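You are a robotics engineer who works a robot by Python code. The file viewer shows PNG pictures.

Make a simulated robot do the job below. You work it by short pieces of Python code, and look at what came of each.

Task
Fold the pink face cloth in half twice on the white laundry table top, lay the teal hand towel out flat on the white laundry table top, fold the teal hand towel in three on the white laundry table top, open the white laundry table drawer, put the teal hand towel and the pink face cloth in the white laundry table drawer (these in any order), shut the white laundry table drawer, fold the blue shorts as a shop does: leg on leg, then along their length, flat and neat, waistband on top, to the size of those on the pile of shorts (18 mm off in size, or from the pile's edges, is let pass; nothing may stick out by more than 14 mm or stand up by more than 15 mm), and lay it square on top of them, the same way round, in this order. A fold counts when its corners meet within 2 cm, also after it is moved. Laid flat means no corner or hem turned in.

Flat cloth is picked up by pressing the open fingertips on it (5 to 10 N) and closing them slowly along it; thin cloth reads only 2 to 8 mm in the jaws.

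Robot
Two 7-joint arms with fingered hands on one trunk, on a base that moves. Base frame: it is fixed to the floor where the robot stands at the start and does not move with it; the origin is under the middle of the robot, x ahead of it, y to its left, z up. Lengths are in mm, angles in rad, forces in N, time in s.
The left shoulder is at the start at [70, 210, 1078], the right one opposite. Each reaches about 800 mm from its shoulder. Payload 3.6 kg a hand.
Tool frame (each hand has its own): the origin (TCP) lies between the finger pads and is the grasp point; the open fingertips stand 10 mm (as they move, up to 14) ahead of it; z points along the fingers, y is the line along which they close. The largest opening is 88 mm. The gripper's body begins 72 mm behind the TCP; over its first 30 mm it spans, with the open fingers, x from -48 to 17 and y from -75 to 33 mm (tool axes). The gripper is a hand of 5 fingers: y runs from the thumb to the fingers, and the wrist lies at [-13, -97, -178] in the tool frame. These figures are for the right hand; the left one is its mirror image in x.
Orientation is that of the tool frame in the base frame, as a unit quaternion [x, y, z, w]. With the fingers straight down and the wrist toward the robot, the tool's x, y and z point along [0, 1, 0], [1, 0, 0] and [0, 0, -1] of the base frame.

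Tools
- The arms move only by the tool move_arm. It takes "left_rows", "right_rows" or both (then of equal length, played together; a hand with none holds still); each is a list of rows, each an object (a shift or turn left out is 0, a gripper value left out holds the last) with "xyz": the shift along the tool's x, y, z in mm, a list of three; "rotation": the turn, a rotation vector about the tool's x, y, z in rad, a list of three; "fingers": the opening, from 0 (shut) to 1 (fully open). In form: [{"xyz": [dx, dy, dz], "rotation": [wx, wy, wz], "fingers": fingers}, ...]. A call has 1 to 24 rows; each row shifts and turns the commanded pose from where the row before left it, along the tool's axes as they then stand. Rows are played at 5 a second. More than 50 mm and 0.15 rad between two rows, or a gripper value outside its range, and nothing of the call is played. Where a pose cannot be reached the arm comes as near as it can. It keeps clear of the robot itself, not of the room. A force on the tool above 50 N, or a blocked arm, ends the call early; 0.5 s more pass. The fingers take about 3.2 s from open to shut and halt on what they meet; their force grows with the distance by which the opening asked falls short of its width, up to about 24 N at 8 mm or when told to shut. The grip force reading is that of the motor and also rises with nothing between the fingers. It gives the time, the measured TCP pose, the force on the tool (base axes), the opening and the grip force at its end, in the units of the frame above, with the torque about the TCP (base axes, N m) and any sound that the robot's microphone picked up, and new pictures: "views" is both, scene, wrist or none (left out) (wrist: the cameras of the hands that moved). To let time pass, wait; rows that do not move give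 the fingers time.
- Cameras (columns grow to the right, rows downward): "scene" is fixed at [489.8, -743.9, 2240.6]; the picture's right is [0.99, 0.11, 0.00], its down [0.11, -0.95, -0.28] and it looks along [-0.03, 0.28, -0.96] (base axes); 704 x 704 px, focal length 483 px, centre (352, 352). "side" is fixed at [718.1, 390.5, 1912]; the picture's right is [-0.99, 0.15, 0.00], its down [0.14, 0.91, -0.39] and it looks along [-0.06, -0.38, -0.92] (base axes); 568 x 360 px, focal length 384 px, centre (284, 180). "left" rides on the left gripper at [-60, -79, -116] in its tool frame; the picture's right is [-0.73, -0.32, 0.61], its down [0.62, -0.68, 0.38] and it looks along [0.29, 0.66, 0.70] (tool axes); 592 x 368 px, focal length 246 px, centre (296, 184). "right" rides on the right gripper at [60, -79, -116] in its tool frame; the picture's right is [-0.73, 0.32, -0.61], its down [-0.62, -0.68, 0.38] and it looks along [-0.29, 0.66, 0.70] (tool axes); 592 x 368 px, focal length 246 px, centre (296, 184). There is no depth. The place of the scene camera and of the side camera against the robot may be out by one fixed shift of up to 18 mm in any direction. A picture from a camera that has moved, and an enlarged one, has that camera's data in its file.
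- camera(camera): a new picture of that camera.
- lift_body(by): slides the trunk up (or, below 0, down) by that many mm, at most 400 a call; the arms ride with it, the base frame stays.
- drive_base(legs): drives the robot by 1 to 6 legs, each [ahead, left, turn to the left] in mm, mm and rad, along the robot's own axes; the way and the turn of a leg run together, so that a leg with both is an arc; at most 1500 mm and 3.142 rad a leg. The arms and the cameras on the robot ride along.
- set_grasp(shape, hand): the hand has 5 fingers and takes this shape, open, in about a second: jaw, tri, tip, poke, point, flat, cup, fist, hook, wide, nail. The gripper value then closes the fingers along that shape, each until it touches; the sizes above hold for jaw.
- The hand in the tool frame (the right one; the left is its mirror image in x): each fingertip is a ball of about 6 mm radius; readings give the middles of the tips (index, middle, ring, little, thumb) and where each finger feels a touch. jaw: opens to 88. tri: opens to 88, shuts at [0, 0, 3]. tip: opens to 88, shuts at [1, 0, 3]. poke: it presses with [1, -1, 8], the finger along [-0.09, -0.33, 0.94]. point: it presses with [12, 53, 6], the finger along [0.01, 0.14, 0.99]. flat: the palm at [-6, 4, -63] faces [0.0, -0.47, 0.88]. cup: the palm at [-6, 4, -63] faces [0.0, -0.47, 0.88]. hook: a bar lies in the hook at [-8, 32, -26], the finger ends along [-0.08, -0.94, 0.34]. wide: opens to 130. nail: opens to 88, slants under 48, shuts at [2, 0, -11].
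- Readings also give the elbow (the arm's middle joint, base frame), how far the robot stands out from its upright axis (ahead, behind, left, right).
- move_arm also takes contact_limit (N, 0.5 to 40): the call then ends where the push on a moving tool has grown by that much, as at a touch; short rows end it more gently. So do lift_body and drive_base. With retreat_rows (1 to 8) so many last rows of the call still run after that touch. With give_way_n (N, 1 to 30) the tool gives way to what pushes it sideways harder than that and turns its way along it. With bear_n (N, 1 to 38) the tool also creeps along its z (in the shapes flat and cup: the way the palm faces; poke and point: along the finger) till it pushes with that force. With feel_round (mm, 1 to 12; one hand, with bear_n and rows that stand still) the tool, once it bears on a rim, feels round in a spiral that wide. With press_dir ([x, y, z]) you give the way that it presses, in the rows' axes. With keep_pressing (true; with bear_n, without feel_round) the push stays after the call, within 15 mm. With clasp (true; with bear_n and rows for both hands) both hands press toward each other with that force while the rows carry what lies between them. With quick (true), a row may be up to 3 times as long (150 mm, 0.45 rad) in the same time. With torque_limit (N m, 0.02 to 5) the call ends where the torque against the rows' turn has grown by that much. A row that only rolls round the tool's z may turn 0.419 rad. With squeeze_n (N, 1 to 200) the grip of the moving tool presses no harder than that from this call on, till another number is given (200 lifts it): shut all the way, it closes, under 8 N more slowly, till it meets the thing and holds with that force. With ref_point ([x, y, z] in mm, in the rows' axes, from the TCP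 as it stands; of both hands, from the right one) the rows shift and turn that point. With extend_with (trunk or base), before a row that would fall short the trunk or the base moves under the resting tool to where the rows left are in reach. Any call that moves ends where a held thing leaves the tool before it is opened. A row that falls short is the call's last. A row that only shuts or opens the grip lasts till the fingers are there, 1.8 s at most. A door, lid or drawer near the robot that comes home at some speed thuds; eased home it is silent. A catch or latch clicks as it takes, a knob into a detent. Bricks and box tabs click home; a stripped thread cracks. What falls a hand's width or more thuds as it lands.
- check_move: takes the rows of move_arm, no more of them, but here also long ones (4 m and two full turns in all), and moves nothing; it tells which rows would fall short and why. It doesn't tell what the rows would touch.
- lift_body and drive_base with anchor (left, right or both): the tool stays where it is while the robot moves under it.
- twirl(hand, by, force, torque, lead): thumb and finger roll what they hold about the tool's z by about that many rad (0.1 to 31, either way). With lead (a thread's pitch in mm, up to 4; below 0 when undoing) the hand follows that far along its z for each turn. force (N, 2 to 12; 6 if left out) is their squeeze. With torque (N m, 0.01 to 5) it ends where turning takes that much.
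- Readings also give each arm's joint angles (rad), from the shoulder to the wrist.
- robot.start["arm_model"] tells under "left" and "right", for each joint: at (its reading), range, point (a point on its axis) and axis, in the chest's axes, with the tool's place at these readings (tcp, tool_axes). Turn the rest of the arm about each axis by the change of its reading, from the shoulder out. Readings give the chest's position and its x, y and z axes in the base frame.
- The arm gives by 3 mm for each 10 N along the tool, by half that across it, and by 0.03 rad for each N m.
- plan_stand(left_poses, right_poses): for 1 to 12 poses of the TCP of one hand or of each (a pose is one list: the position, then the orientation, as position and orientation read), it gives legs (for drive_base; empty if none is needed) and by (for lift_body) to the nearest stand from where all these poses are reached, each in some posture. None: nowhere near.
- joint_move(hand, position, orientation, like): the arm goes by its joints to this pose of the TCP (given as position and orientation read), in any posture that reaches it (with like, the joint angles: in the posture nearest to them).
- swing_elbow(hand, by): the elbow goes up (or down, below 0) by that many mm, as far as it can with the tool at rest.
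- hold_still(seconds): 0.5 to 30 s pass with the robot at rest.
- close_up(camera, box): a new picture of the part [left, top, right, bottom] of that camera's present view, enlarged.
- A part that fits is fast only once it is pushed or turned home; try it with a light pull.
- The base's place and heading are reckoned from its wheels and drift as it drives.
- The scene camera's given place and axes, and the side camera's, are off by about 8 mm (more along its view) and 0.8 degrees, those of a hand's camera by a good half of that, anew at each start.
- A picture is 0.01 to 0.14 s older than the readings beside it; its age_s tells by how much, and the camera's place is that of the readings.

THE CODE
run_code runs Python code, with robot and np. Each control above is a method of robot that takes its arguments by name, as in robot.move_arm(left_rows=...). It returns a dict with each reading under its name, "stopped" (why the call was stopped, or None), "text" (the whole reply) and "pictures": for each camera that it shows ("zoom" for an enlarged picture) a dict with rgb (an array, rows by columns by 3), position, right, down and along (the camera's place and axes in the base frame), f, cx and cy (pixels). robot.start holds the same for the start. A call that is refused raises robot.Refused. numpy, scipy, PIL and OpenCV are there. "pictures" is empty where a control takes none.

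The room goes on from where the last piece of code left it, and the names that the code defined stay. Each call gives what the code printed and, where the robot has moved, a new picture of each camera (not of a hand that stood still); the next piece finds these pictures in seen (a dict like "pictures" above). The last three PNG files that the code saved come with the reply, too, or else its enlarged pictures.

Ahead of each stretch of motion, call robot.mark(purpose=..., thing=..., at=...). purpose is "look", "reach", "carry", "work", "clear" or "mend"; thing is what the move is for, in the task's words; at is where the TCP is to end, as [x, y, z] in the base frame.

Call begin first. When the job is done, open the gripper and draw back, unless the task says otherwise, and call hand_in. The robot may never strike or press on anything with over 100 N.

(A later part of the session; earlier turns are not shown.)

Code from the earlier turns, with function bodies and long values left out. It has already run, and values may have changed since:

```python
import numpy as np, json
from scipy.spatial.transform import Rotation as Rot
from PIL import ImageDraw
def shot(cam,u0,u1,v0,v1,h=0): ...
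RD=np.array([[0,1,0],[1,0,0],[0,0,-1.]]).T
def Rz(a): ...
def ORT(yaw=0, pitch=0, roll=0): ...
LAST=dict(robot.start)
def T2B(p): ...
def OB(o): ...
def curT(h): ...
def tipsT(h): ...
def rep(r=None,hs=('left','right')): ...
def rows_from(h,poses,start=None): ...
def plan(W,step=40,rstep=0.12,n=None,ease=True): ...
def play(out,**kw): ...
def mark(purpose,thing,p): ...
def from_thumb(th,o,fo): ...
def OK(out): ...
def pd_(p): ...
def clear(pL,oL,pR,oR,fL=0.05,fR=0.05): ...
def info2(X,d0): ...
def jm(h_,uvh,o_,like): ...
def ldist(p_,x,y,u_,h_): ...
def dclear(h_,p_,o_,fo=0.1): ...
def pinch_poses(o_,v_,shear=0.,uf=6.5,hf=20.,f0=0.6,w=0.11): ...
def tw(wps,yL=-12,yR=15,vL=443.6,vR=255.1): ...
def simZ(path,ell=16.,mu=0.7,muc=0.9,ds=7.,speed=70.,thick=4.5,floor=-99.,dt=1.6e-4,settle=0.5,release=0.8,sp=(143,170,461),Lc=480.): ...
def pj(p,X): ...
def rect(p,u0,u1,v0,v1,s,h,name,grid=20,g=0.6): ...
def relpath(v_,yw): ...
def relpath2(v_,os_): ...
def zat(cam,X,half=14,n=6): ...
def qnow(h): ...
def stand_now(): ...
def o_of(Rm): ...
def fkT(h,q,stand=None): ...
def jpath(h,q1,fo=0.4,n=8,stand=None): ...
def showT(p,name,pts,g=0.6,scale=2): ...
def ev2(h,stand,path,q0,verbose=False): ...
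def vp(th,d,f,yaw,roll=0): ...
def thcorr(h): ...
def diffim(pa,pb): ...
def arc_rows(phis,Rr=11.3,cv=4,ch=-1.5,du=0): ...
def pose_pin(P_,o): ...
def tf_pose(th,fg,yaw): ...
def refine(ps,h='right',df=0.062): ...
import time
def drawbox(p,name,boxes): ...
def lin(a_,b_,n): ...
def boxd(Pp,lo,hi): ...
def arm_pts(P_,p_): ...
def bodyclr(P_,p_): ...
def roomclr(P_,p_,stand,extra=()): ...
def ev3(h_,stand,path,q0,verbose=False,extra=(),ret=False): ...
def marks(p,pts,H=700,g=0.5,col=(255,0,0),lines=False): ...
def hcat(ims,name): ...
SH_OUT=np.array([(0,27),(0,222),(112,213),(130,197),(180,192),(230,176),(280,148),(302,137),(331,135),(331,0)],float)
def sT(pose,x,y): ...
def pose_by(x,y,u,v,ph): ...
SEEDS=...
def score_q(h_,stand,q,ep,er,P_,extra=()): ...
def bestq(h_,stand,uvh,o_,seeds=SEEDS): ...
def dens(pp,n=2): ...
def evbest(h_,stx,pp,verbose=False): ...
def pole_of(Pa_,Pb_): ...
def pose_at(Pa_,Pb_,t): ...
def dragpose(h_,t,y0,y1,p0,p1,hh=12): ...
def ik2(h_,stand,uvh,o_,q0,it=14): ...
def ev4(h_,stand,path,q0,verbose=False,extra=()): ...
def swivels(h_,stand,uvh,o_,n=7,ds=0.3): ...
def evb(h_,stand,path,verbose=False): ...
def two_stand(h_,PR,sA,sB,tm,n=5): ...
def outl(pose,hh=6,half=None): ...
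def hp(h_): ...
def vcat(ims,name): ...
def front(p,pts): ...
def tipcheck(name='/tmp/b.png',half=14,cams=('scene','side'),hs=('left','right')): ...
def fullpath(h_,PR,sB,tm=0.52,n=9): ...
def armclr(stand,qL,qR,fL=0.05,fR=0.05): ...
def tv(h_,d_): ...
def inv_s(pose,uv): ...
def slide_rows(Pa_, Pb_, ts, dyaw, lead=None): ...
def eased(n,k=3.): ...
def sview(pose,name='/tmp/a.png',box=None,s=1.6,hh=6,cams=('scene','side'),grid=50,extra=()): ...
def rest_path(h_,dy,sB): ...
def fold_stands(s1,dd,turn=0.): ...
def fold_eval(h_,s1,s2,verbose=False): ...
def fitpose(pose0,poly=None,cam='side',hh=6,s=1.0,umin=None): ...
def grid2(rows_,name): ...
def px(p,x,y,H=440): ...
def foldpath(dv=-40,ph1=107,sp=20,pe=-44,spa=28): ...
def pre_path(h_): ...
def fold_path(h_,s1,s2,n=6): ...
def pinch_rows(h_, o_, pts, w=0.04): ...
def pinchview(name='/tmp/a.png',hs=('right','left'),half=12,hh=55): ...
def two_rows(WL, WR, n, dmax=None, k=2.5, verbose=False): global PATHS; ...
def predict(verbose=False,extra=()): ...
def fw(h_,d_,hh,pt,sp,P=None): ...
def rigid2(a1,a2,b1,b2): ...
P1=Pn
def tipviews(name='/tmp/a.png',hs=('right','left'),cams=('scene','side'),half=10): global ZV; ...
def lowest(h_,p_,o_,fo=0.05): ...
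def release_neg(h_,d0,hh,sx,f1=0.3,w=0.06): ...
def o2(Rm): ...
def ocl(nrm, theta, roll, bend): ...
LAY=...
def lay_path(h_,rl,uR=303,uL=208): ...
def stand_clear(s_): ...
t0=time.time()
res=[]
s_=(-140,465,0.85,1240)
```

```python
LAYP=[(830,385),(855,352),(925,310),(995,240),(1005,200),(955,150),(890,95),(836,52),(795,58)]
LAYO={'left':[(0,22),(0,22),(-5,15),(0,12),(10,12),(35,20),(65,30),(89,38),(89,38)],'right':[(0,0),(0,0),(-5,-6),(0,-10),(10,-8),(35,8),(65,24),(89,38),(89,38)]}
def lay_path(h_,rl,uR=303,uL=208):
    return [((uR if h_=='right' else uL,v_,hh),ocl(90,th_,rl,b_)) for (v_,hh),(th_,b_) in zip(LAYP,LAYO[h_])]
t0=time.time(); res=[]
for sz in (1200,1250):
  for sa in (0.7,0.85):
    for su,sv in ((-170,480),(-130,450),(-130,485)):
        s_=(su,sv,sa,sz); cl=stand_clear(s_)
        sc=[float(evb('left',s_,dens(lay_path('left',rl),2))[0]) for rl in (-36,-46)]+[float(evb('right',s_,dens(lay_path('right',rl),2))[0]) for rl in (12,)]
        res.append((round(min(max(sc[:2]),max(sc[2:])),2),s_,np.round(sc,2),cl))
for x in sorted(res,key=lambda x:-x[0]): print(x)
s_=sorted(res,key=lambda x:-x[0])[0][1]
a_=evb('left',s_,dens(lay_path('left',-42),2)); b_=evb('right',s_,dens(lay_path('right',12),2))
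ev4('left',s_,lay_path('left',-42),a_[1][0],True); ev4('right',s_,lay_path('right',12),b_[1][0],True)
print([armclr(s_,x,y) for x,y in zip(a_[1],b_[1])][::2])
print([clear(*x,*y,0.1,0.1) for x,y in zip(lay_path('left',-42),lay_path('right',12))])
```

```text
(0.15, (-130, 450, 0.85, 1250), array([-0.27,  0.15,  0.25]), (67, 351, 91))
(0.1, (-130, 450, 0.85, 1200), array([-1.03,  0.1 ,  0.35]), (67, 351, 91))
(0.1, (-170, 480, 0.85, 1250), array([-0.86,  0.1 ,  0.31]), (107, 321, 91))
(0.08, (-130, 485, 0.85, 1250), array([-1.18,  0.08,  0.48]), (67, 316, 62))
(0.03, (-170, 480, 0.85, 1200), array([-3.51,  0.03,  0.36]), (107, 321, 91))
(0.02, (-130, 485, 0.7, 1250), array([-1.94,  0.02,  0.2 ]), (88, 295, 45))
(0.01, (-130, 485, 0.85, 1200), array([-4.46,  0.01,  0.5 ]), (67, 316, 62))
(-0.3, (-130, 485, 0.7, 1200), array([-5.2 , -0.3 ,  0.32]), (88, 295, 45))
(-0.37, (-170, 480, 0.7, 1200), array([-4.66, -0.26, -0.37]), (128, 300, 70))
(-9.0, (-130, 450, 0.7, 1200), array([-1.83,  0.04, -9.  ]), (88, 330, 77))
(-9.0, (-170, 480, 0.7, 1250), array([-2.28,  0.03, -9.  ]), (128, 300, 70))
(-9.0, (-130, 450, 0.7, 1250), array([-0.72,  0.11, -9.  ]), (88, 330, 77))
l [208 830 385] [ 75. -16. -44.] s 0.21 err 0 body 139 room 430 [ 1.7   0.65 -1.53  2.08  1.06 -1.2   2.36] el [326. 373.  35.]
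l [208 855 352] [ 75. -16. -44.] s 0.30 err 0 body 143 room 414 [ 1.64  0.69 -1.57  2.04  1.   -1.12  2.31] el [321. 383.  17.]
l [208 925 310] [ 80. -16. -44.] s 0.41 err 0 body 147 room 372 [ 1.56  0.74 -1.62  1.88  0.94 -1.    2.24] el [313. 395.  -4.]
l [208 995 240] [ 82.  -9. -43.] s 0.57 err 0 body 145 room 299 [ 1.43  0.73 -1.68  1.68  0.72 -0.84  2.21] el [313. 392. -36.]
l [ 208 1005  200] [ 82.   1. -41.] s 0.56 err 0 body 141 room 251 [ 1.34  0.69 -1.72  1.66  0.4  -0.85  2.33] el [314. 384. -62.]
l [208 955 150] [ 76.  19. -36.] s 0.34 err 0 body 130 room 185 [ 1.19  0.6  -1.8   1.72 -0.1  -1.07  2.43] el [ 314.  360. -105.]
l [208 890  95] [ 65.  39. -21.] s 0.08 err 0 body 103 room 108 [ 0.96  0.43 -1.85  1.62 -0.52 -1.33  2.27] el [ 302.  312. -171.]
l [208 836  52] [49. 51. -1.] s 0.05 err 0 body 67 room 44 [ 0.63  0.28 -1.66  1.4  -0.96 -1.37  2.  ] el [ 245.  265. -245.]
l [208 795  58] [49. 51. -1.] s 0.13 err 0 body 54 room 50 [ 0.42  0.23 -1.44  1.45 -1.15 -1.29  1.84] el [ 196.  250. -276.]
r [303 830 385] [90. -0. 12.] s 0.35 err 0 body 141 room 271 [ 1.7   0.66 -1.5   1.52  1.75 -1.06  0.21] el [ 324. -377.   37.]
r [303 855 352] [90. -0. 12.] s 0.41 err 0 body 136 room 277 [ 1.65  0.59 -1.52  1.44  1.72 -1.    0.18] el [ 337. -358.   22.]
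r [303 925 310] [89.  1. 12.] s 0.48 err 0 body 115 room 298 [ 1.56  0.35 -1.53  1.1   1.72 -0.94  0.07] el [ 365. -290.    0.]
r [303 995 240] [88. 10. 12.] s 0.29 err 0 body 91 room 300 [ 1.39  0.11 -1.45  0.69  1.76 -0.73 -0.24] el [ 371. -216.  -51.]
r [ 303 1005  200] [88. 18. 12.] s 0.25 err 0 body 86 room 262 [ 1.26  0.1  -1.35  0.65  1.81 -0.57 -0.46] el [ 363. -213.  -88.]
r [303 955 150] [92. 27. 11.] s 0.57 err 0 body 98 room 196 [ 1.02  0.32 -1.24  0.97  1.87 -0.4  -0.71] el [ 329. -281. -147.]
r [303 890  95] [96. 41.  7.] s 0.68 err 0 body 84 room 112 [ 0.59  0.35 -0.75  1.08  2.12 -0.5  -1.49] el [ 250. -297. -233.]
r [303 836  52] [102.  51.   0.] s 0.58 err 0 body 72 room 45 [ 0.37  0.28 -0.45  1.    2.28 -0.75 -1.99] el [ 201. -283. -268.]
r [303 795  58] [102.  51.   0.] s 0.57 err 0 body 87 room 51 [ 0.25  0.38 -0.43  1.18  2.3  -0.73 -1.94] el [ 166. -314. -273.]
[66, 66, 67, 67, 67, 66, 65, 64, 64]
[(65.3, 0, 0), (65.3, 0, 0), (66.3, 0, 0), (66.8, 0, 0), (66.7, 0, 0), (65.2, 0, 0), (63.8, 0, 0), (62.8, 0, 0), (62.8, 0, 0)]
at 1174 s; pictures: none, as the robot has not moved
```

```python
RLL,RLR=-48,12; SLAY=(-130,455,0.85,1250)
LAYO['left']=[(0,24),(0,24),(-5,16),(0,12),(10,12),(35,20),(65,30),(89,38),(89,38)]
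print([round(float(evb(h_,SLAY,dens(lay_path(h_,rl),2))[0]),2) for h_,rl in (('left',RLL),('right',RLR))])
def to_stand(X,o_,sFrom,sTo):
    th=sTo[2]-sFrom[2]; q_=Rz(th)[:2,:2]@(np.array(X[:2])-sFrom[:2])+sTo[:2]
    return ((q_[0],q_[1],X[2]),(o_[0]+np.degrees(th),o_[1],o_[2]))
def lift_path(h_,vF,sP):
    rl=RLL if h_=='left' else RLR; v_=vF+(112 if h_=='left' else 17); end=to_stand(*lay_path(h_,rl)[0],SLAY,sP)
    bend=LAYO[h_][0][1]; e0=np.array(end[0]); p1=np.array([-5,v_,12.]); dn=90+np.degrees(sP[2]-SLAY[2])
    pp=[((-45,v_-40*np.tan(np.radians(rl)),5),ocl(0,89,rl,35)),(tuple(p1),ocl(0,89,rl,35)),((-5,v_,100),ocl(0,55,rl,22)),((10,v_,220),ocl(0,20,rl,12)),((35,v_,330),ocl(dn*0.15,5,rl,bend*0.7)),(tuple((np.array([35,v_,385])+e0)/2),ocl(dn*0.55,0,rl,bend)),end]
    return pp
t0=time.time(); res=[]
for vF in (430,):
  for sa in (0.0,0.18,0.36):
    for su in (-440,-390):
      for sv in (400,470,540):
        sP=(su,sv-su*-np.tan(sa)*0.0-sa*350,sa,1250); sc=[]
        for h_,rl in (('left',RLL),('right',RLR)):
            pp=dens(lift_path(h_,vF,sP),2); lp=dens(lay_path(h_,rl),2)
            sc.append(float(evb(h_,[sP]*len(pp)+[SLAY]*len(lp),pp+lp)[0]))
        res.append((round(min(sc),2),np.round(sP,2),np.round(sc,2),stand_clear(sP)))
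for x in sorted(res,key=lambda x:-x[0])[:12]: print(x)
print(time.time()-t0)
```

```text
[0.17, 0.31]
(0.05, array([-440.,  540.,    0., 1250.]), array([0.17, 0.05]), (490, 157, 174))
(-0.53, array([-390.,  540.,    0., 1250.]), array([ 0.16, -0.53]), (440, 157, 133))
(-0.91, array([-440.,  470.,    0., 1250.]), array([ 0.17, -0.91]), (490, 227, 216))
(-1.41, array([-440.  ,  477.  ,    0.18, 1250.  ]), array([ 0.17, -1.41]), (469, 238, 219))
(-2.48, array([-390.,  470.,    0., 1250.]), array([ 0.13, -2.48]), (440, 227, 181))
(-3.58, array([-390.  ,  477.  ,    0.18, 1250.  ]), array([ 0.17, -3.58]), (419, 238, 180))
(-7.14, array([-440.,  400.,    0., 1250.]), array([ 0.16, -7.14]), (490, 297, 267))
(-7.59, array([-440.  ,  337.  ,    0.18, 1250.  ]), array([ 0.17, -7.59]), (469, 378, 315))
(-8.85, array([-440.  ,  407.  ,    0.18, 1250.  ]), array([ 0.15, -8.85]), (469, 308, 264))
(-8.91, array([-390.  ,  337.  ,    0.18, 1250.  ]), array([ 0.16, -8.91]), (419, 378, 285))
(-8.96, array([-440.  ,  344.  ,    0.36, 1250.  ]), array([ 0.17, -8.96]), (446, 391, 319))
(-8.97, array([-390.,  400.,    0., 1250.]), array([ 0.17, -8.97]), (440, 297, 236))
43.22545671463013
at 1174 s; pictures: none, as the robot has not moved
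```

```python
sP=(-440,470,0.0,1250); pp=lift_path('right',430,sP)
print([round(float(bestq('right',sP,*w_)[0]),2) for w_ in pp])
evb('right',sP,dens(pp,2),True)
for RLR in (12,22):
  for dvb in (60,110,160):
    for sa in (0,0.15):
        sP=(-450,430+dvb-sa*400,sa,1250); pp=dens(lift_path('right',430,sP),2); pl_=dens(lift_path('left',430,sP),2)
        print(RLR,dvb,sa,round(float(evb('right',sP,pp)[0]),2),round(float(evb('left',sP,pl_)[0]),2))
RLR=12
```

```text
[0.46, 0.52, 0.48, 0.1, 0.27, 0.38, 0.36]
r [-45. 438.   5.] [12. 54.  0.] s 0.22 err 0 body 92 room 151 [ 0.23  0.46 -1.48  1.51 -1.5  -1.19  2.11] el [ 136. -322. -279.]
r [-25. 443.   8.] [12. 54.  0.] s 0.26 err 0 body 89 room 132 [ 0.26  0.44 -1.46  1.49 -1.47 -1.15  2.1 ] el [ 145. -317. -279.]
r [ -5. 447.  12.] [12. 54.  0.] s 0.29 err 0 body 86 room 114 [ 0.29  0.42 -1.44  1.46 -1.45 -1.12  2.1 ] el [ 156. -311. -278.]
r [ -5. 447.  56.] [ 8. 44.  4.] s 0.38 err 0 body 100 room 137 [ 0.29  0.52 -1.34  1.79 -1.1  -1.03  1.78] el [ 153. -339. -266.]
r [ -5. 447. 100.] [ 5. 33.  8.] s 0.31 err 0 body 106 room 177 [ 0.33  0.57 -1.25  2.03 -0.7  -1.1   1.5 ] el [ 165. -352. -256.]
r [  2. 447. 160.] [ 4. 21. 10.] s 0.09 err 0 body 103 room 238 [ 0.43  0.53 -1.1   2.21 -0.21 -1.32  1.22] el [ 197. -345. -245.]
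r [ 10. 447. 220.] [ 2.  8. 11.] s -0.97 err 28 body 119 room 286 [ 0.85  0.57 -1.18  2.25  0.32 -1.41  1.37] el [ 280. -353. -172.]
r [ 22. 447. 275.] [ 4.  7. 12.] s 0.00 err 2 body 139 room 359 [ 1.35  0.64 -1.47  2.24  0.66 -1.41  1.59] el [ 325. -371.  -55.]
r [ 35. 447. 330.] [ 6.  5. 12.] s 0.13 err 0 body 141 room 414 [ 1.67  0.65 -1.6   2.18  0.93 -1.29  1.6 ] el [ 328. -374.   26.]
r [ 58. 433. 358.] [14.  2. 12.] s 0.28 err 0 body 145 room 443 [ 1.74  0.7  -1.58  2.05  1.16 -1.14  1.28] el [ 316. -388.   42.]
r [ 81. 420. 385.] [23.  0. 12.] s 0.33 err 0 body 145 room 473 [ 1.77  0.71 -1.55  1.88  1.41 -1.09  0.92] el [ 313. -389.   52.]
r [104. 406. 385.] [32. -0. 12.] s 0.37 err 0 body 145 room 473 [ 1.74  0.71 -1.52  1.73  1.58 -1.04  0.57] el [ 315. -389.   43.]
r [128. 392. 385.] [41. -0. 12.] s 0.34 err 0 body 143 room 465 [ 1.69  0.68 -1.48  1.55  1.74 -1.07  0.21] el [ 322. -381.   35.]
12 60 0 -0.34 0.3
12 60 0.15 -2.23 0.15
12 110 0 0.09 0.3
12 110 0.15 -1.0 0.3
12 160 0 0.18 0.3
12 160 0.15 0.0 0.3
22 60 0 0.21 0.3
22 60 0.15 0.04 0.15
22 110 0 0.22 0.3
22 110 0.15 0.15 0.3
22 160 0 0.22 0.3
22 160 0.15 0.11 0.3
at 1174 s; pictures: none, as the robot has not moved
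```

```python
RLL,RLR=-48,20; VF=420; SLAY=(-130,470,0.85,1250); SP=(-450,500,0.05,1250)
for h_,rl in (('left',RLL),('right',RLR)):
    pp=dens(lift_path(h_,VF,SP),2); lp=dens(lay_path(h_,rl),2); s_,qs=evb(h_,[SP]*len(pp)+[SLAY]*len(lp),pp+lp); print(h_,round(s_,2),qs[0].round(2),qs[len(pp)].round(2),qs[-1].round(2))
print(stand_clear(SLAY),stand_clear(SP))
HALF=[(129,0),(110,-17)]+[(x,-y) for x,y in SH_OUT]
P1=fitpose(P1,poly=HALF,umin=8); C0=sT(P1,331,0); print(C0)
def spose(t,C1=(-21,VF),ph1=180): 
    c_=C0+(np.array(C1)-C0)*t; return pose_by(331,0,c_[0],c_[1],P1[2]+(ph1-P1[2])*t)
PP2={'left':(286,-92),'right':(68,-168)}
def sp2(h_,t,y0,y1,hh=14,pt=24.5,f_=0.16):
    o_=(y0+(y1-y0)*t,pt,0.); return (from_thumb((*sT(spose(t),*PP2[h_]),hh),o_,f_),o_)
st=stand_now()
def slide_full(h_,y0,y1):
    p0_,o0_=curT(h_); W0=sp2(h_,0,y0,y1,hh=30)
    return dens([(tuple(p0_),tuple(o0_)),(tuple((p0_+W0[0])/2+[0,0,22]),((o0_[0]+y0)/2,-8,o0_[2]/2)),(tuple(W0[0]),W0[1])],5)+[sp2(h_,t,y0,y1) for t in np.linspace(0,1,9)]
for h_,opts in (('left',[(-30,0),(-15,15),(0,25)]),('right',[(25,70),(35,80),(45,85)])):
    for y0,y1 in opts:
        s_,qs=ev4(h_,st,slide_full(h_,y0,y1),LAST[h_+'_joint angles']); qs=np.array(qs); print(h_,y0,y1,round(s_,2),'q5',qs[::3,4].round(1),'q6',qs[::3,5].round(2),qs[-1].round(2))
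```

```text
left 0.15 [-0.02  0.52 -0.72  1.4  -0.13  0.6   0.49] [ 1.55  0.67 -1.41  2.16  0.92 -1.21  2.41] [ 0.39  0.26 -1.44  1.49 -1.2  -1.2   1.84]
right 0.2 [ 0.4   0.67 -1.69  1.57 -1.47 -1.22  2.3 ] [ 1.52  0.71 -1.26  1.54  1.76 -1.17  0.2 ] [ 0.3   0.43 -0.45  1.11  2.31 -0.91 -1.93]
(67, 331, 74) (494, 202, 207)
fit [ 85.7 237.7 108.9] cost 0.20 79
[-21.624 550.772]
left -30 0 0.21 q5 [ 1.4  1.   0.5  0.  -0.2 -0.4 -0.6] q6 [-1.2  -1.01 -0.75 -0.36 -0.21 -0.37 -0.5 ] [-0.27  0.43 -0.73  1.89 -0.71 -0.53  0.98]
left -15 15 0.21 q5 [ 1.4  1.   0.4 -0.3 -0.6 -0.7 -0.8] q6 [-1.2  -1.01 -0.85 -0.61 -0.52 -0.74 -0.97] [ 0.01  0.52 -1.16  1.87 -0.88 -1.05  1.49]
left 0 25 0.19 q5 [ 1.4  0.9  0.3 -0.4 -0.7 -0.7 -0.8] q6 [-1.2  -1.02 -0.96 -0.89 -0.89 -1.08 -1.22] [ 0.01  0.44 -1.17  1.83 -0.91 -1.22  1.55]
right 25 70 0.12 q5 [ 1.5  1.2  0.5 -0.3 -0.5 -0.4 -0.4] q6 [-1.29 -0.95 -0.79 -0.82 -0.66 -0.28  0.01] [ 0.84  0.15 -1.5   0.82 -0.42  0.07  1.41]
right 35 80 0.12 q5 [ 1.5  1.2  0.6 -0.2 -0.5 -0.3 -0.3] q6 [-1.29 -0.95 -0.73 -0.63 -0.41 -0.06  0.26] [ 0.88  0.1  -1.55  0.64 -0.32  0.33  1.29]
right 45 85 0.1 q5 [ 1.5  1.2  0.7 -0.1 -0.3 -0.1 -0.1] q6 [-1.29 -0.95 -0.67 -0.45 -0.2   0.11  0.41] [ 0.93  0.04 -1.68  0.5  -0.14  0.49  1.19]
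at 1174 s; pictures: 3842_zoom.png
```

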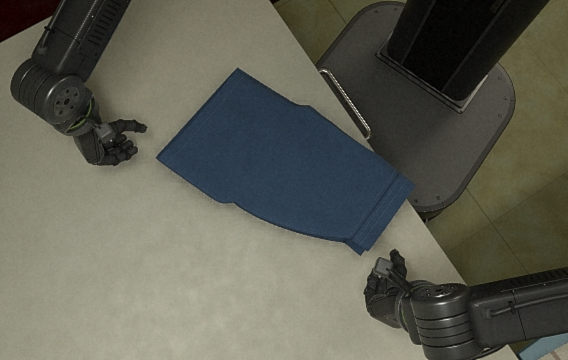

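```python
YL,YR=(-15,12),(25,66); W_={}
for h_,yy in (('left',YL),('right',YR)):
    p0_,o0_=curT(h_); W0=sp2(h_,0,*yy,hh=27)
    W_[h_]=[(tuple(p0_*0.55+W0[0]*0.45+[0,0,22]),((o0_[0]+yy[0])/2,-8,o0_[2]/2),0.16),(tuple(W0[0]+[0,0,20]),(W0[1][0],20,0),0.16),(tuple(W0[0]),W0[1],0.16)]
out=plan(W_,step=30,rstep=0.125)
if OK(out):
    mark('reach','blue shorts',W_['right'][-1][0])
    r=play(out); rep(r); print(tipsT('left')[4].round(1),tipsT('right')[4].round(1))
    zl=zat('left',(*sT(P1,325,-125),10),75,2); zr=zat('right',(*sT(P1,0,-200),10),75,2)
    hcat([marks(zl,[],H=560),marks(zr,[],H=560)],'/tmp/a.png')
```

```text
15 rows: every row is in reach
left fingertips at the last pose, as now bent (base frame): [[565.0, 212.0, 820.0], [563.0, 226.0, 820.0], [561.0, 239.0, 823.0], [556.0, 252.0, 833.0], [530.0, 212.0, 804.0]]
right fingertips at the last pose, as now bent (base frame): [[754.0, 127.0, 821.0], [764.0, 117.0, 821.0], [774.0, 108.0, 824.0], [781.0, 97.0, 833.0], [734.0, 97.0, 804.0]]
left T [ 90.7 534.9  34.6] o [-15.2  24.7  -0.2] F [-0.8, 1.8, 0.2] w 14.1 g 0.0 q [ 0.28  0.7  -1.2   1.81 -0.51 -0.46  1.22]
right T [233.4 361.7  35.6] o [24.9 24.5 -0. ] F [0.9, -1.1, -0.1] w 13.2 g 0.0 q [ 0.25  0.71 -1.03  1.74 -0.56 -0.79  1.49]
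t 1177.3 chest z 1282.9
[ 80.2 537.5  26.5] [222.3 357.4  27.3]
at 1177 s; pictures: scene, right, left, side, a.png
```

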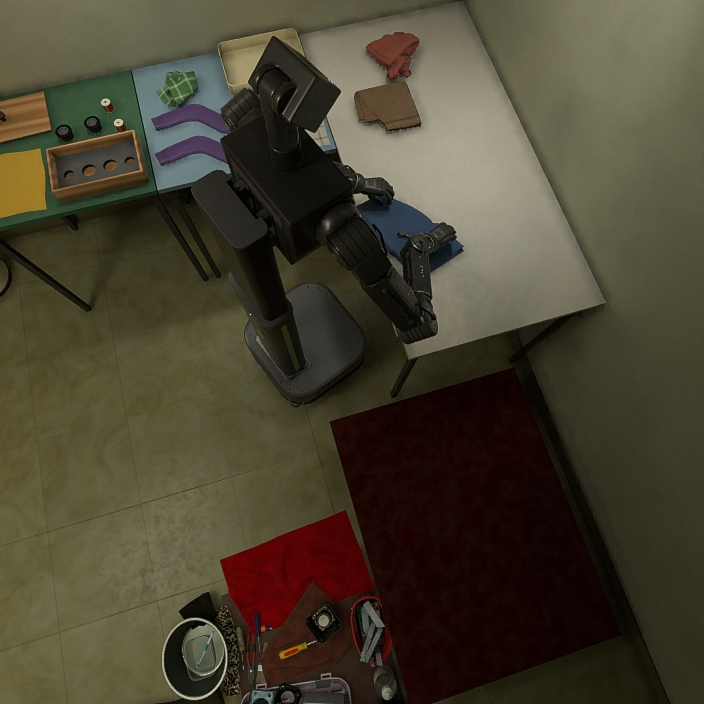

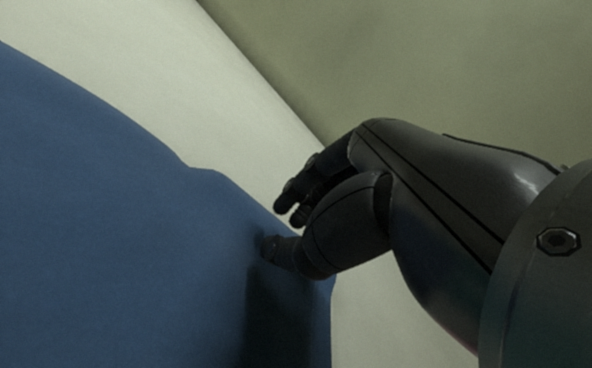

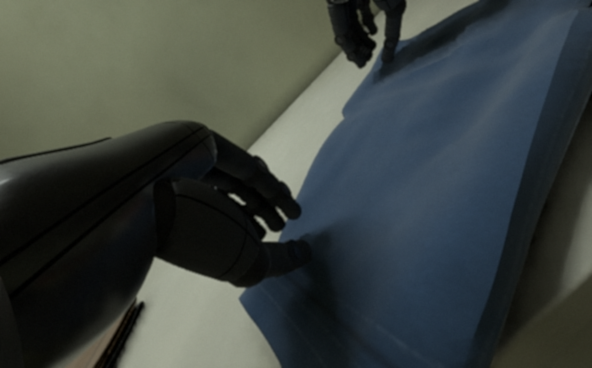

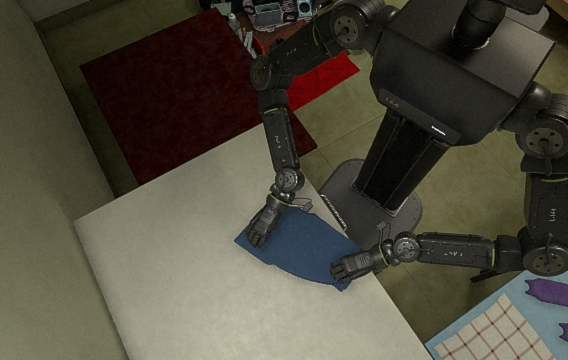

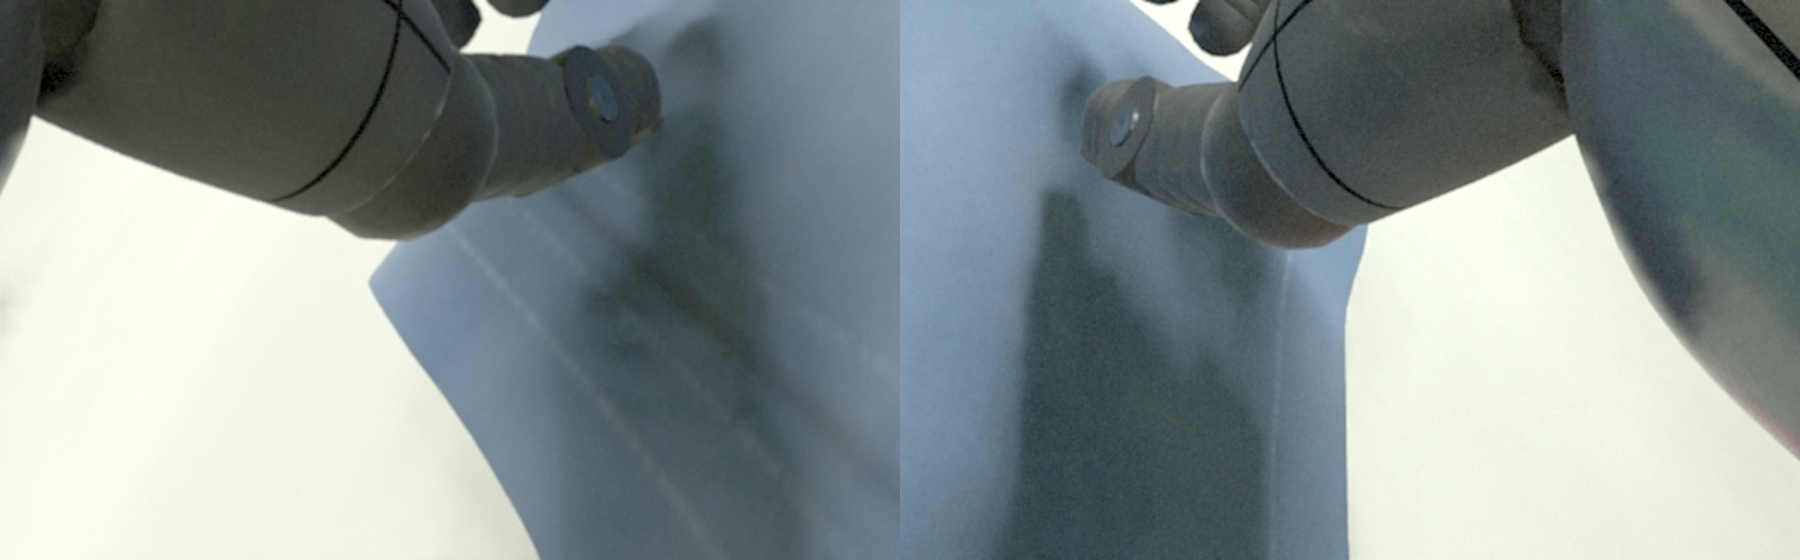

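```python
out={h_+'_rows':[{'xyz':tv(h_,(0,0,d_))} for d_ in (-5,-5,-3.5)]+[{},{},{}] for h_ in ('left','right')}
mark('work','blue shorts',curT('right')[0]-np.array([0,0,14]))
r=play(out,bear_n=3,press_dir=pd_(24.5)); rep(r); print(tipsT('left')[4].round(1),tipsT('right')[4].round(1))
def sview2(pose,name='/tmp/a.png',box=None,s=2.0,hh=8,poly=None,cams=('scene','side'),extra=()):
    poly=HALF if poly is None else poly; O_=np.array([sT(pose,x,y) for x,y in list(poly)+[poly[0]]])
    u0,u1,v0,v1=box or (int(O_[:,0].min()-25),int(O_[:,0].max()+25),int(O_[:,1].min()-25),int(O_[:,1].max()+25)); ims=[]
    for cm in cams:
        im=rect(shot(cm,u0,u1,v0,v1,hh),u0,u1,v0,v1,s,hh,None,grid=50); d=ImageDraw.Draw(im)
        d.line([((v1-x[1])*s,(u1-x[0])*s) for x in O_],fill=(255,255,0))
        for x in extra: d.ellipse([(v1-x[1])*s-3,(u1-x[0])*s-3,(v1-x[1])*s+3,(u1-x[0])*s+3],outline=(0,255,0))
        ims.append(im)
    (hcat if sum(i.width for i in ims)<1950 else vcat)(ims,name)
sview2(P1,'/tmp/b.png')
```

```text
left T [ 90.2 534.6  19.3] o [-15.2  24.7  -0.2] F [-0.8, 1.9, 3.5] w 15.3 g 0.1 q [ 0.25  0.67 -1.17  1.75 -0.56 -0.42  1.23]
right T [232.6 361.4  18.6] o [25.  24.3  0.1] F [0.1, -1.8, 3.1] w 13.5 g 0.1 q [ 0.23  0.67 -1.02  1.67 -0.62 -0.75  1.53]
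t 1178.7 chest z 1283.0
[ 81.  537.8  12. ] [222.2 357.1  11.9]
at 1179 s; pictures: scene, right, left, side, b.png
```

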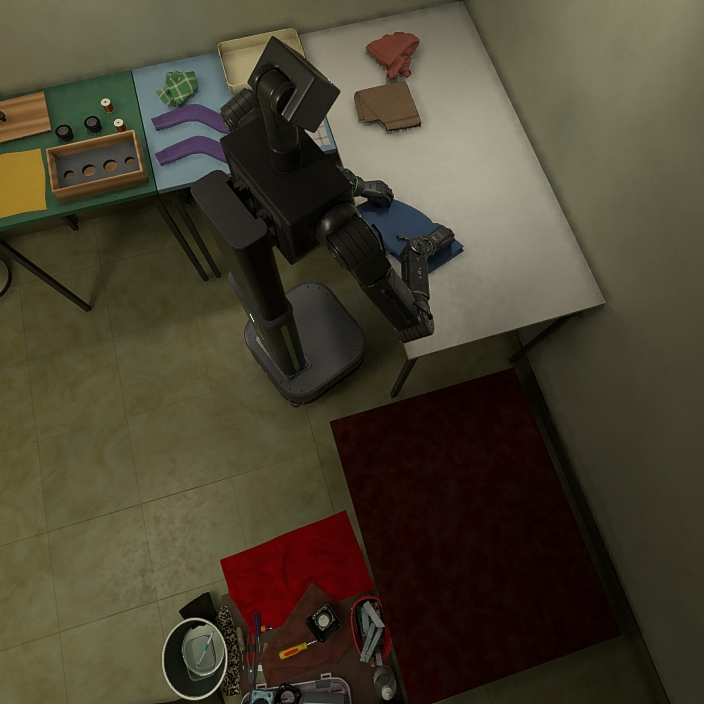

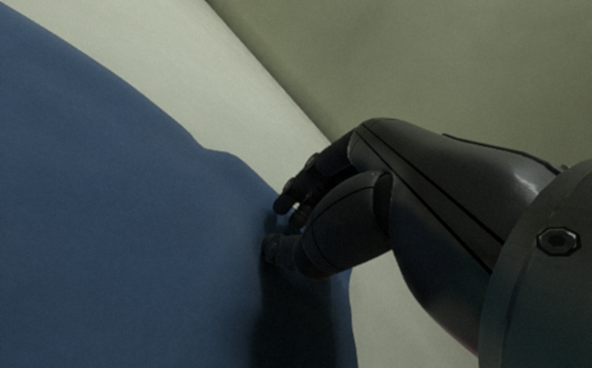

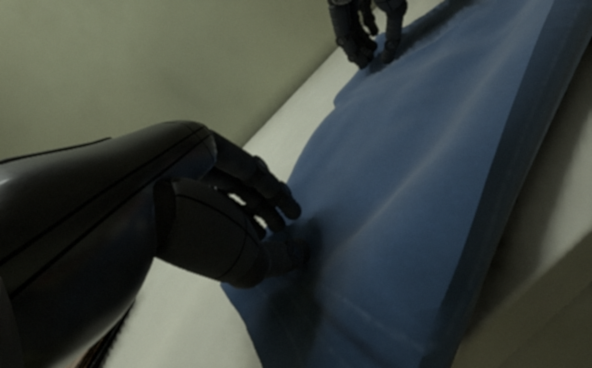

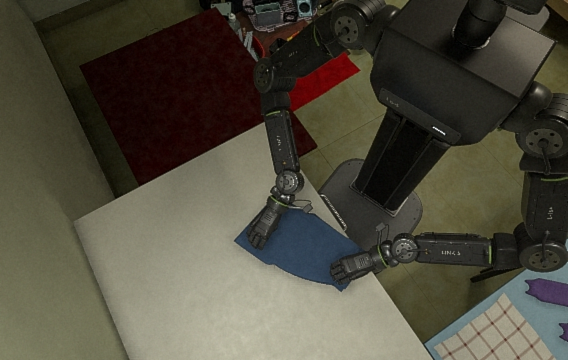

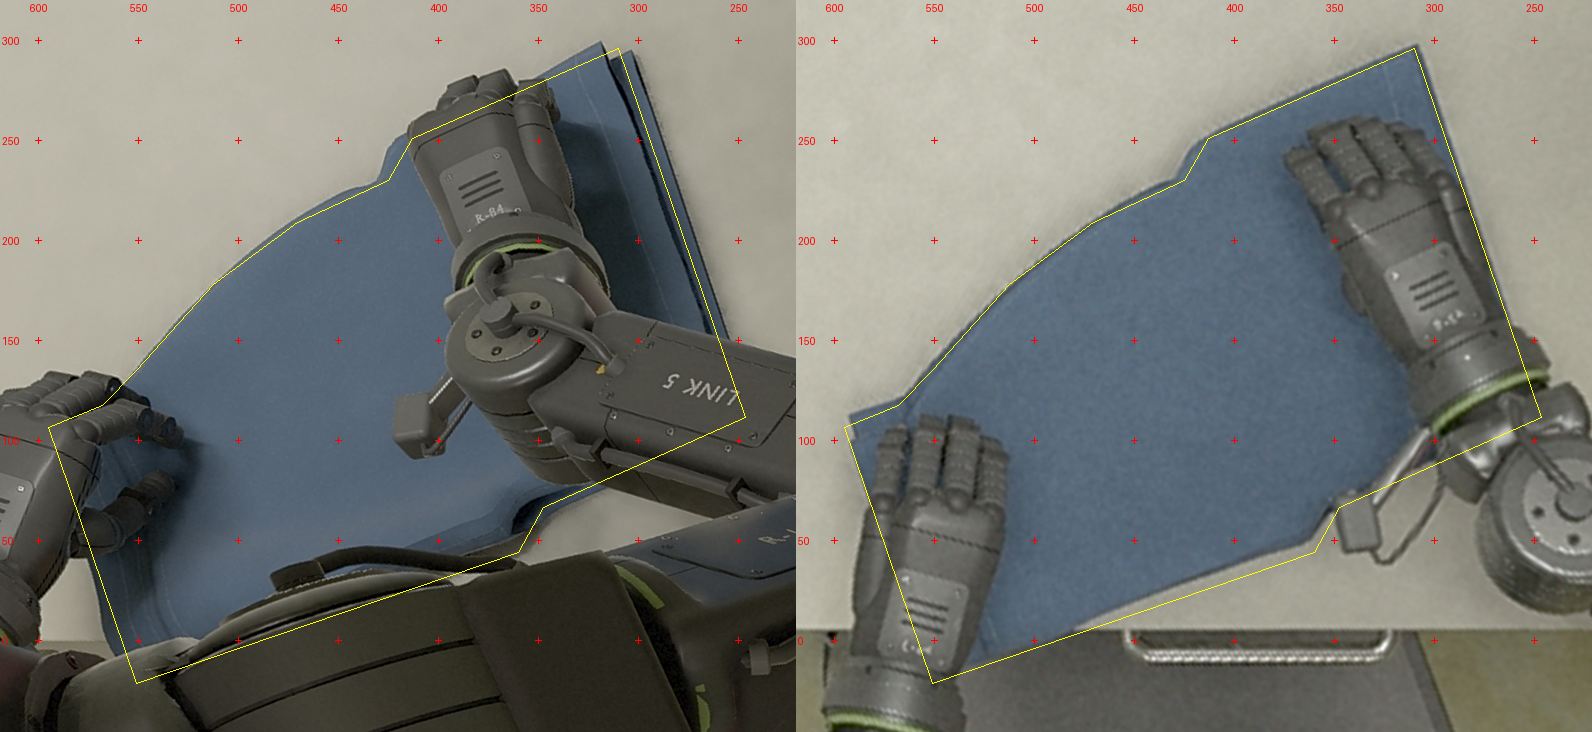

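```python
def slide2(Pfun,t0_,t1_,n,dyaw,Pnow=None):
    out={}; Pa_=Pnow or Pfun(t0_)
    for h_ in ('left','right'):
        p0_,o0_=curT(h_); th=tipsT(h_)[4]; off=ORT(*o0_).T@(th-p0_); xy=inv_s(Pa_,th); e0=th[:2]-sT(Pfun(t0_),*xy); ps_=[]
        for e_ in eased(n):
            o_=(o0_[0]+dyaw[h_]*e_,o0_[1],o0_[2]); X=np.r_[sT(Pfun(t0_+(t1_-t0_)*e_),*xy)+e0*(1-e_),th[2]]
            ps_.append((T2B(X-ORT(*o_)@off),OB(o_),None))
        out[h_+'_rows']=rows_from(h_,ps_)
    return out
out=slide2(spose,0,0.2,8,{'left':5,'right':8})
if OK(out):
    mark('work','blue shorts',(*sT(spose(0.2),*PP2['right']),19))
    r=play(out,bear_n=3,press_dir=pd_(24.5)); rep(r)
    sview2(spose(0.2),'/tmp/a.png')
```

```text
8 rows: every row is in reach
left fingertips at the last pose, as now bent (base frame): [[559.0, 212.0, 802.0], [557.0, 226.0, 802.0], [554.0, 240.0, 805.0], [548.0, 252.0, 815.0], [537.0, 212.0, 792.0]]
right fingertips at the last pose, as now bent (base frame): [[769.0, 176.0, 800.0], [781.0, 169.0, 799.0], [791.0, 159.0, 803.0], [800.0, 151.0, 813.0], [759.0, 154.0, 790.0]]
left T [ 91.  535.5  20. ] o [-10.2  24.8   0.2] F [0.5, 2.1, 3.7] w 16.2 g 0.0 q [ 0.2   0.64 -1.12  1.76 -0.6  -0.5   1.25]
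right T [271.9 402.1  19. ] o [32.6 24.6  0.3] F [-0.3, -2.3, 4.2] w 12.9 g 0.1 q [ 0.39  0.6  -1.06  1.49 -0.51 -0.55  1.43]
t 1181.0 chest z 1283.0
at 1181 s; pictures: scene, right, left, side, a.png
```

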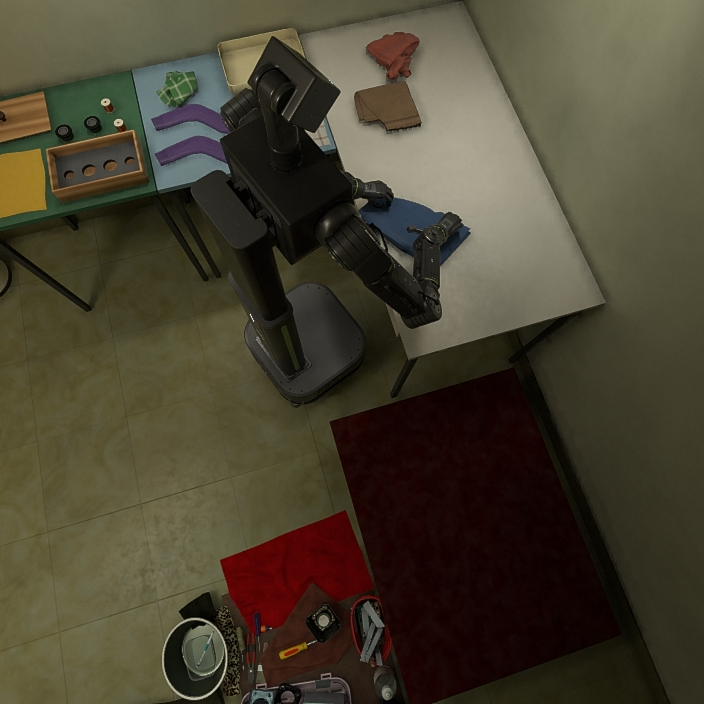

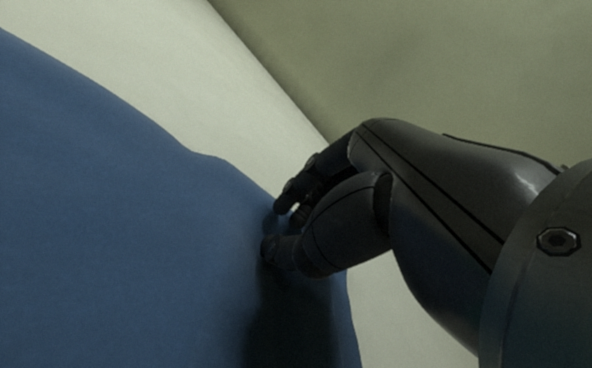

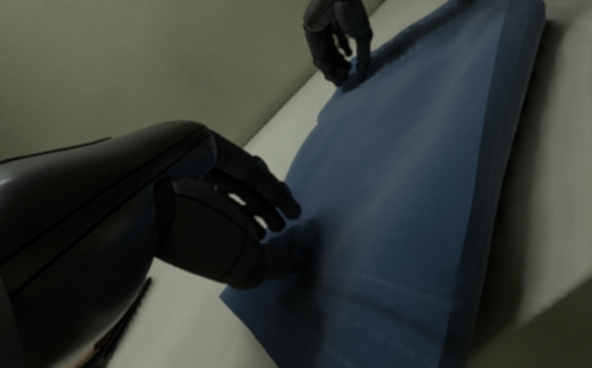

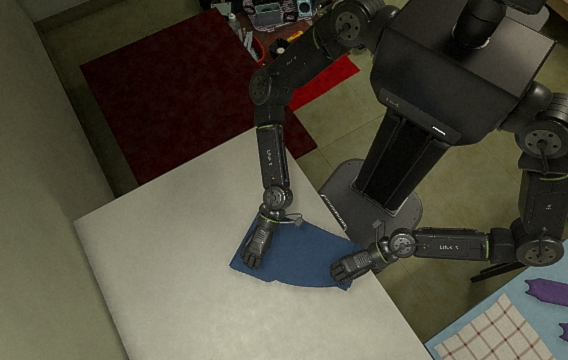

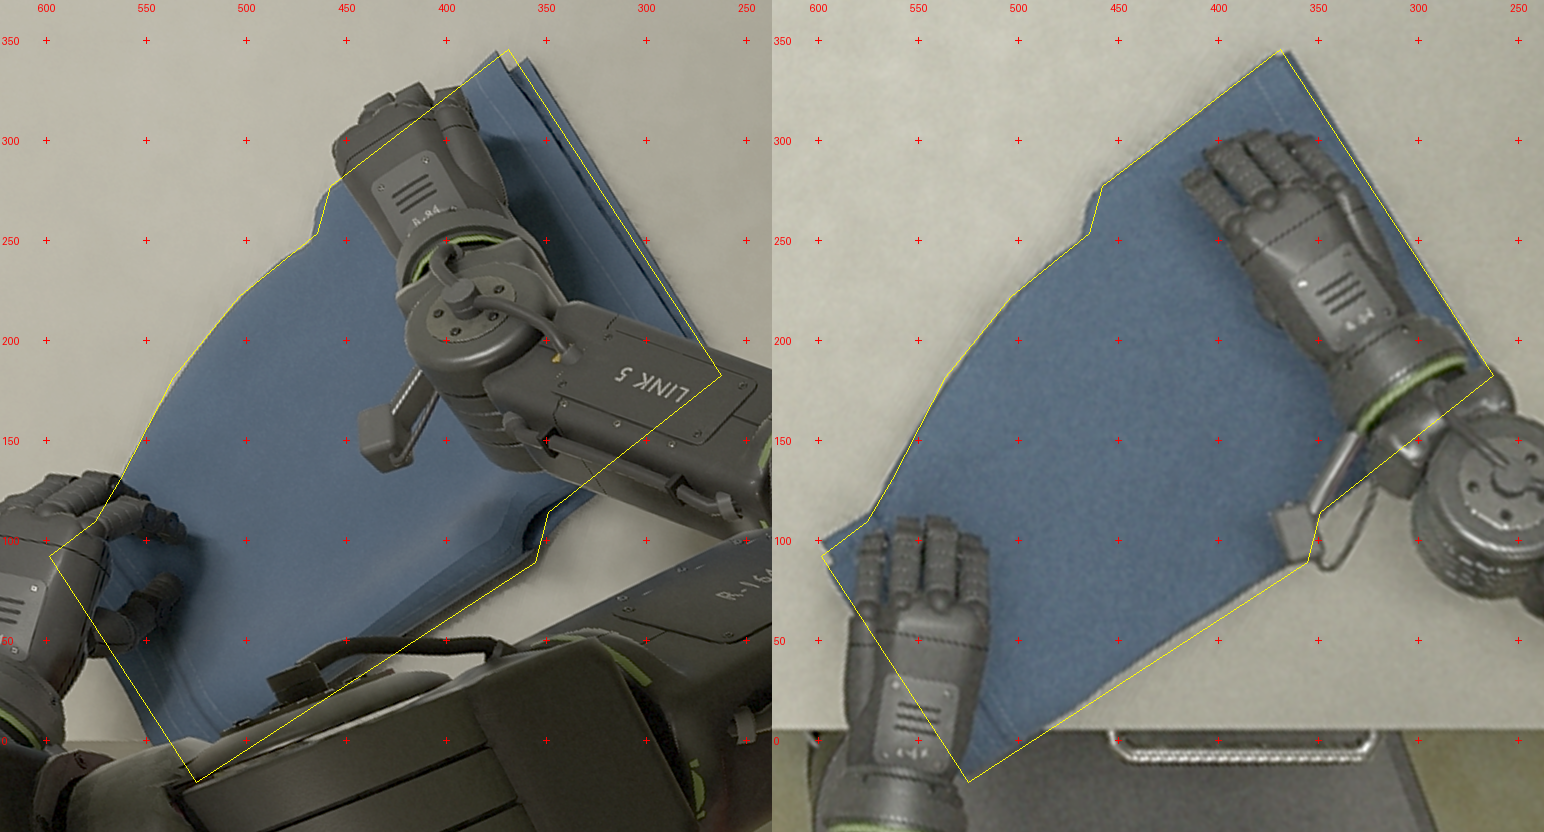

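```python
Pf=lambda t: spose(t,C1=(-20,VF),ph1=180.5)
out=slide2(Pf,0.2,1.0,15,{'left':22,'right':33})
if OK(out):
    mark('work','blue shorts',(*sT(Pf(1),*PP2['right']),19))
    r=play(out,bear_n=3,press_dir=pd_(24.5)); rep(r)
    P2=fitpose(Pf(1),poly=HALF,umin=8); print(sT(P2,331,0).round(1),sT(P2,331,-135).round(1))
    sview2(P2,'/tmp/a.png',s=2.4)
```

```text
15 rows: every row is in reach
left fingertips at the last pose, as now bent (base frame): [[516.0, 176.0, 802.0], [509.0, 188.0, 802.0], [501.0, 199.0, 806.0], [491.0, 208.0, 815.0], [494.0, 166.0, 792.0]]
right fingertips at the last pose, as now bent (base frame): [[660.0, 347.0, 799.0], [674.0, 347.0, 798.0], [688.0, 345.0, 802.0], [700.0, 343.0, 812.0], [665.0, 323.0, 788.0]]
left T [ 35.7 513.8  20. ] o [11.7 24.6  0. ] F [0.1, 1.9, 3.2] w 15.3 g 0.3 q [-0.11  0.48 -1.01  1.87 -0.92 -0.89  1.38]
right T [245.8 600.   19.1] o [65.8 24.2  0.2] F [1.7, -1.6, 3.2] w 13.5 g 0.1 q [ 0.81  0.18 -1.48  0.9  -0.22 -0.04  1.22]
t 1184.6 chest z 1283.0
fit [311.1 422.3 179.9] cost 0.29 195
[-19.9 422.6] [-19.8 557.6]
at 1185 s; pictures: scene, right, left, side, a.png
```

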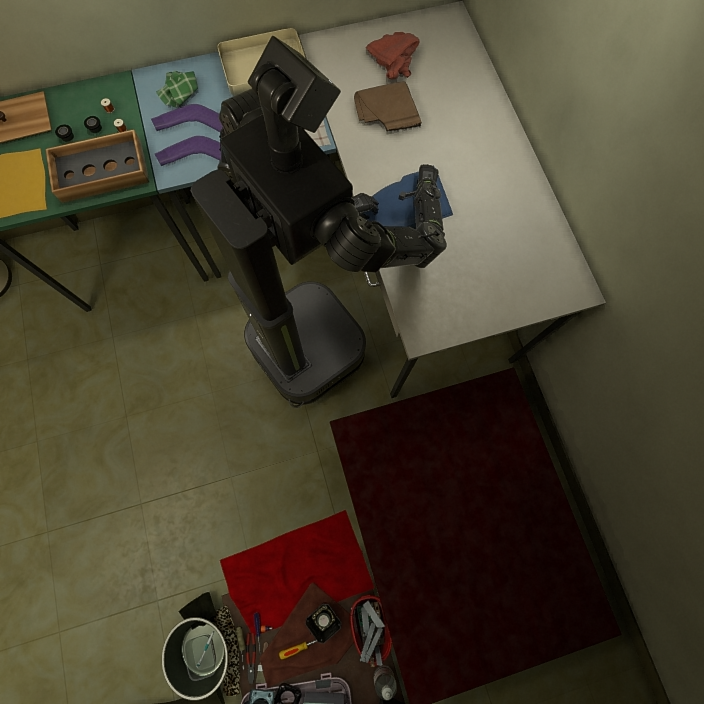

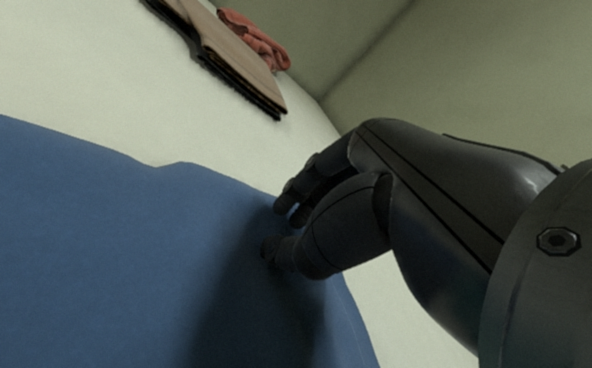

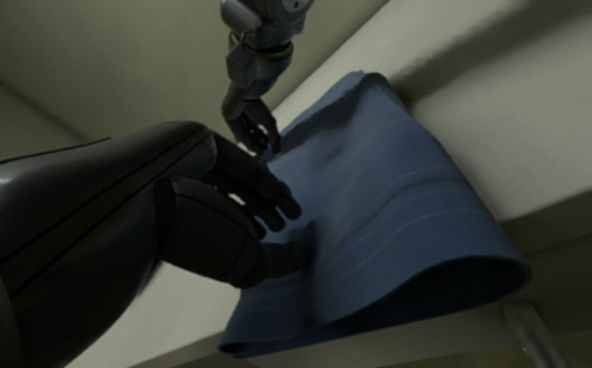

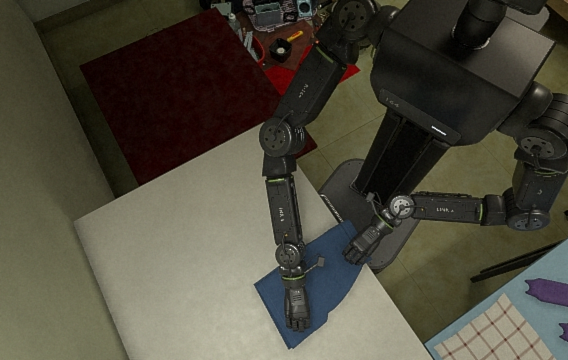

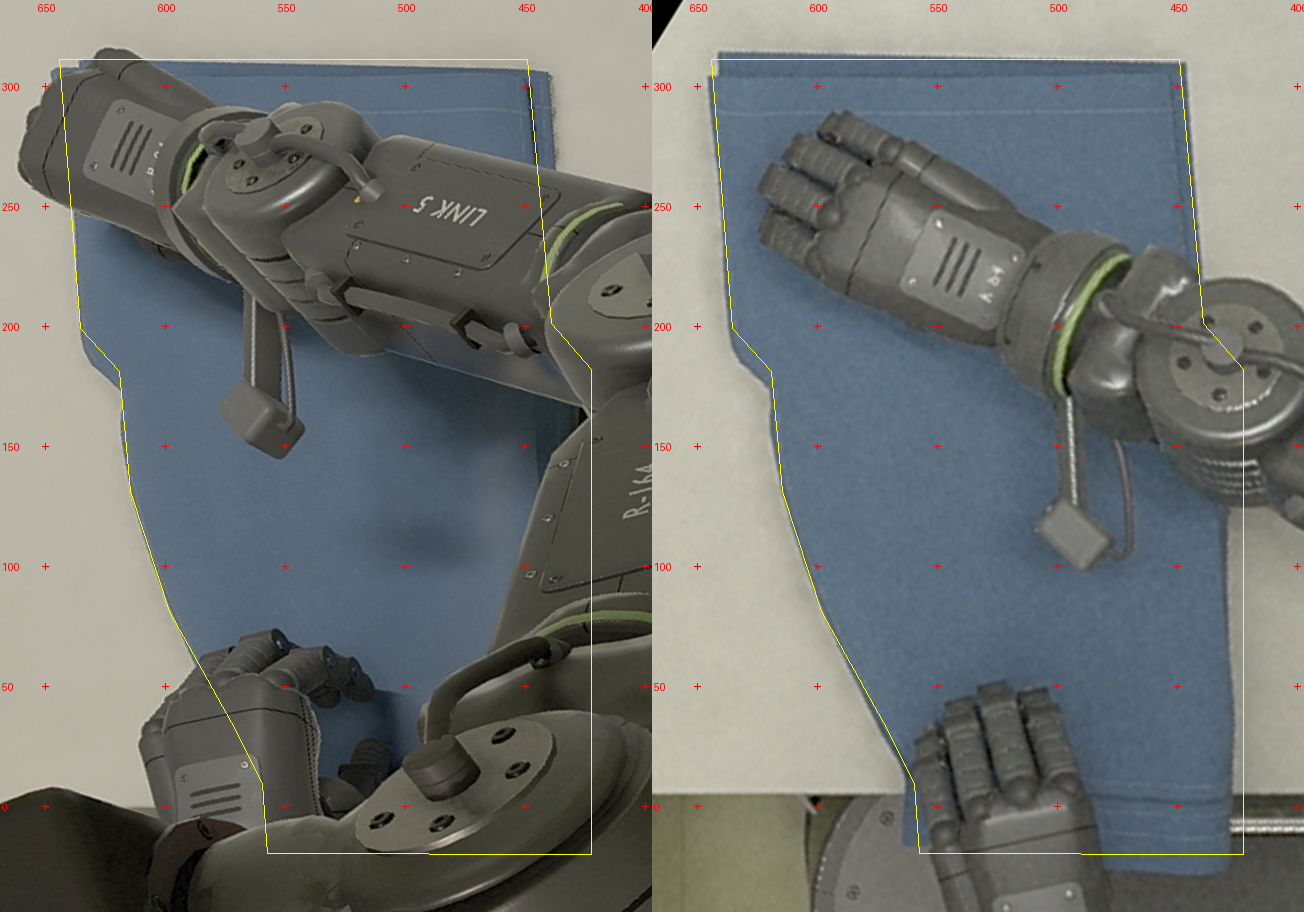

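```python
def rview(cam,u0,u1,v0,v1,s,hh,n=4,grid=10):
    p=zat(cam,((u0+u1)/2,(v0+v1)/2,hh),max(u1-u0,v1-v0)/(5.2 if cam=='side' else 5.6) if cam in('side','scene') else 120,n)
    return rect(p,u0,u1,v0,v1,s,hh,None,grid=grid,g=0.55)
grid2([[rview('side',280,330,610,660,9,8),rview('side',280,330,430,480,9,8),rview('scene',280,330,430,480,9,8)],[rview('side',-40,20,525,575,9,8),rview('side',-40,20,415,465,9,8)]],'/tmp/a.png')
zl=zat('left',(-20,490,10),175,3); marks(zl,[(-20,v_,2) for v_ in range(420,571,30)]+[(-20,v_,22) for v_ in range(420,571,30)]+[(2,v_,2) for v_ in (400,420,570,600)],H=1000).save('/tmp/b.png')
```

```text
at 1185 s; pictures: a.png, b.png
```

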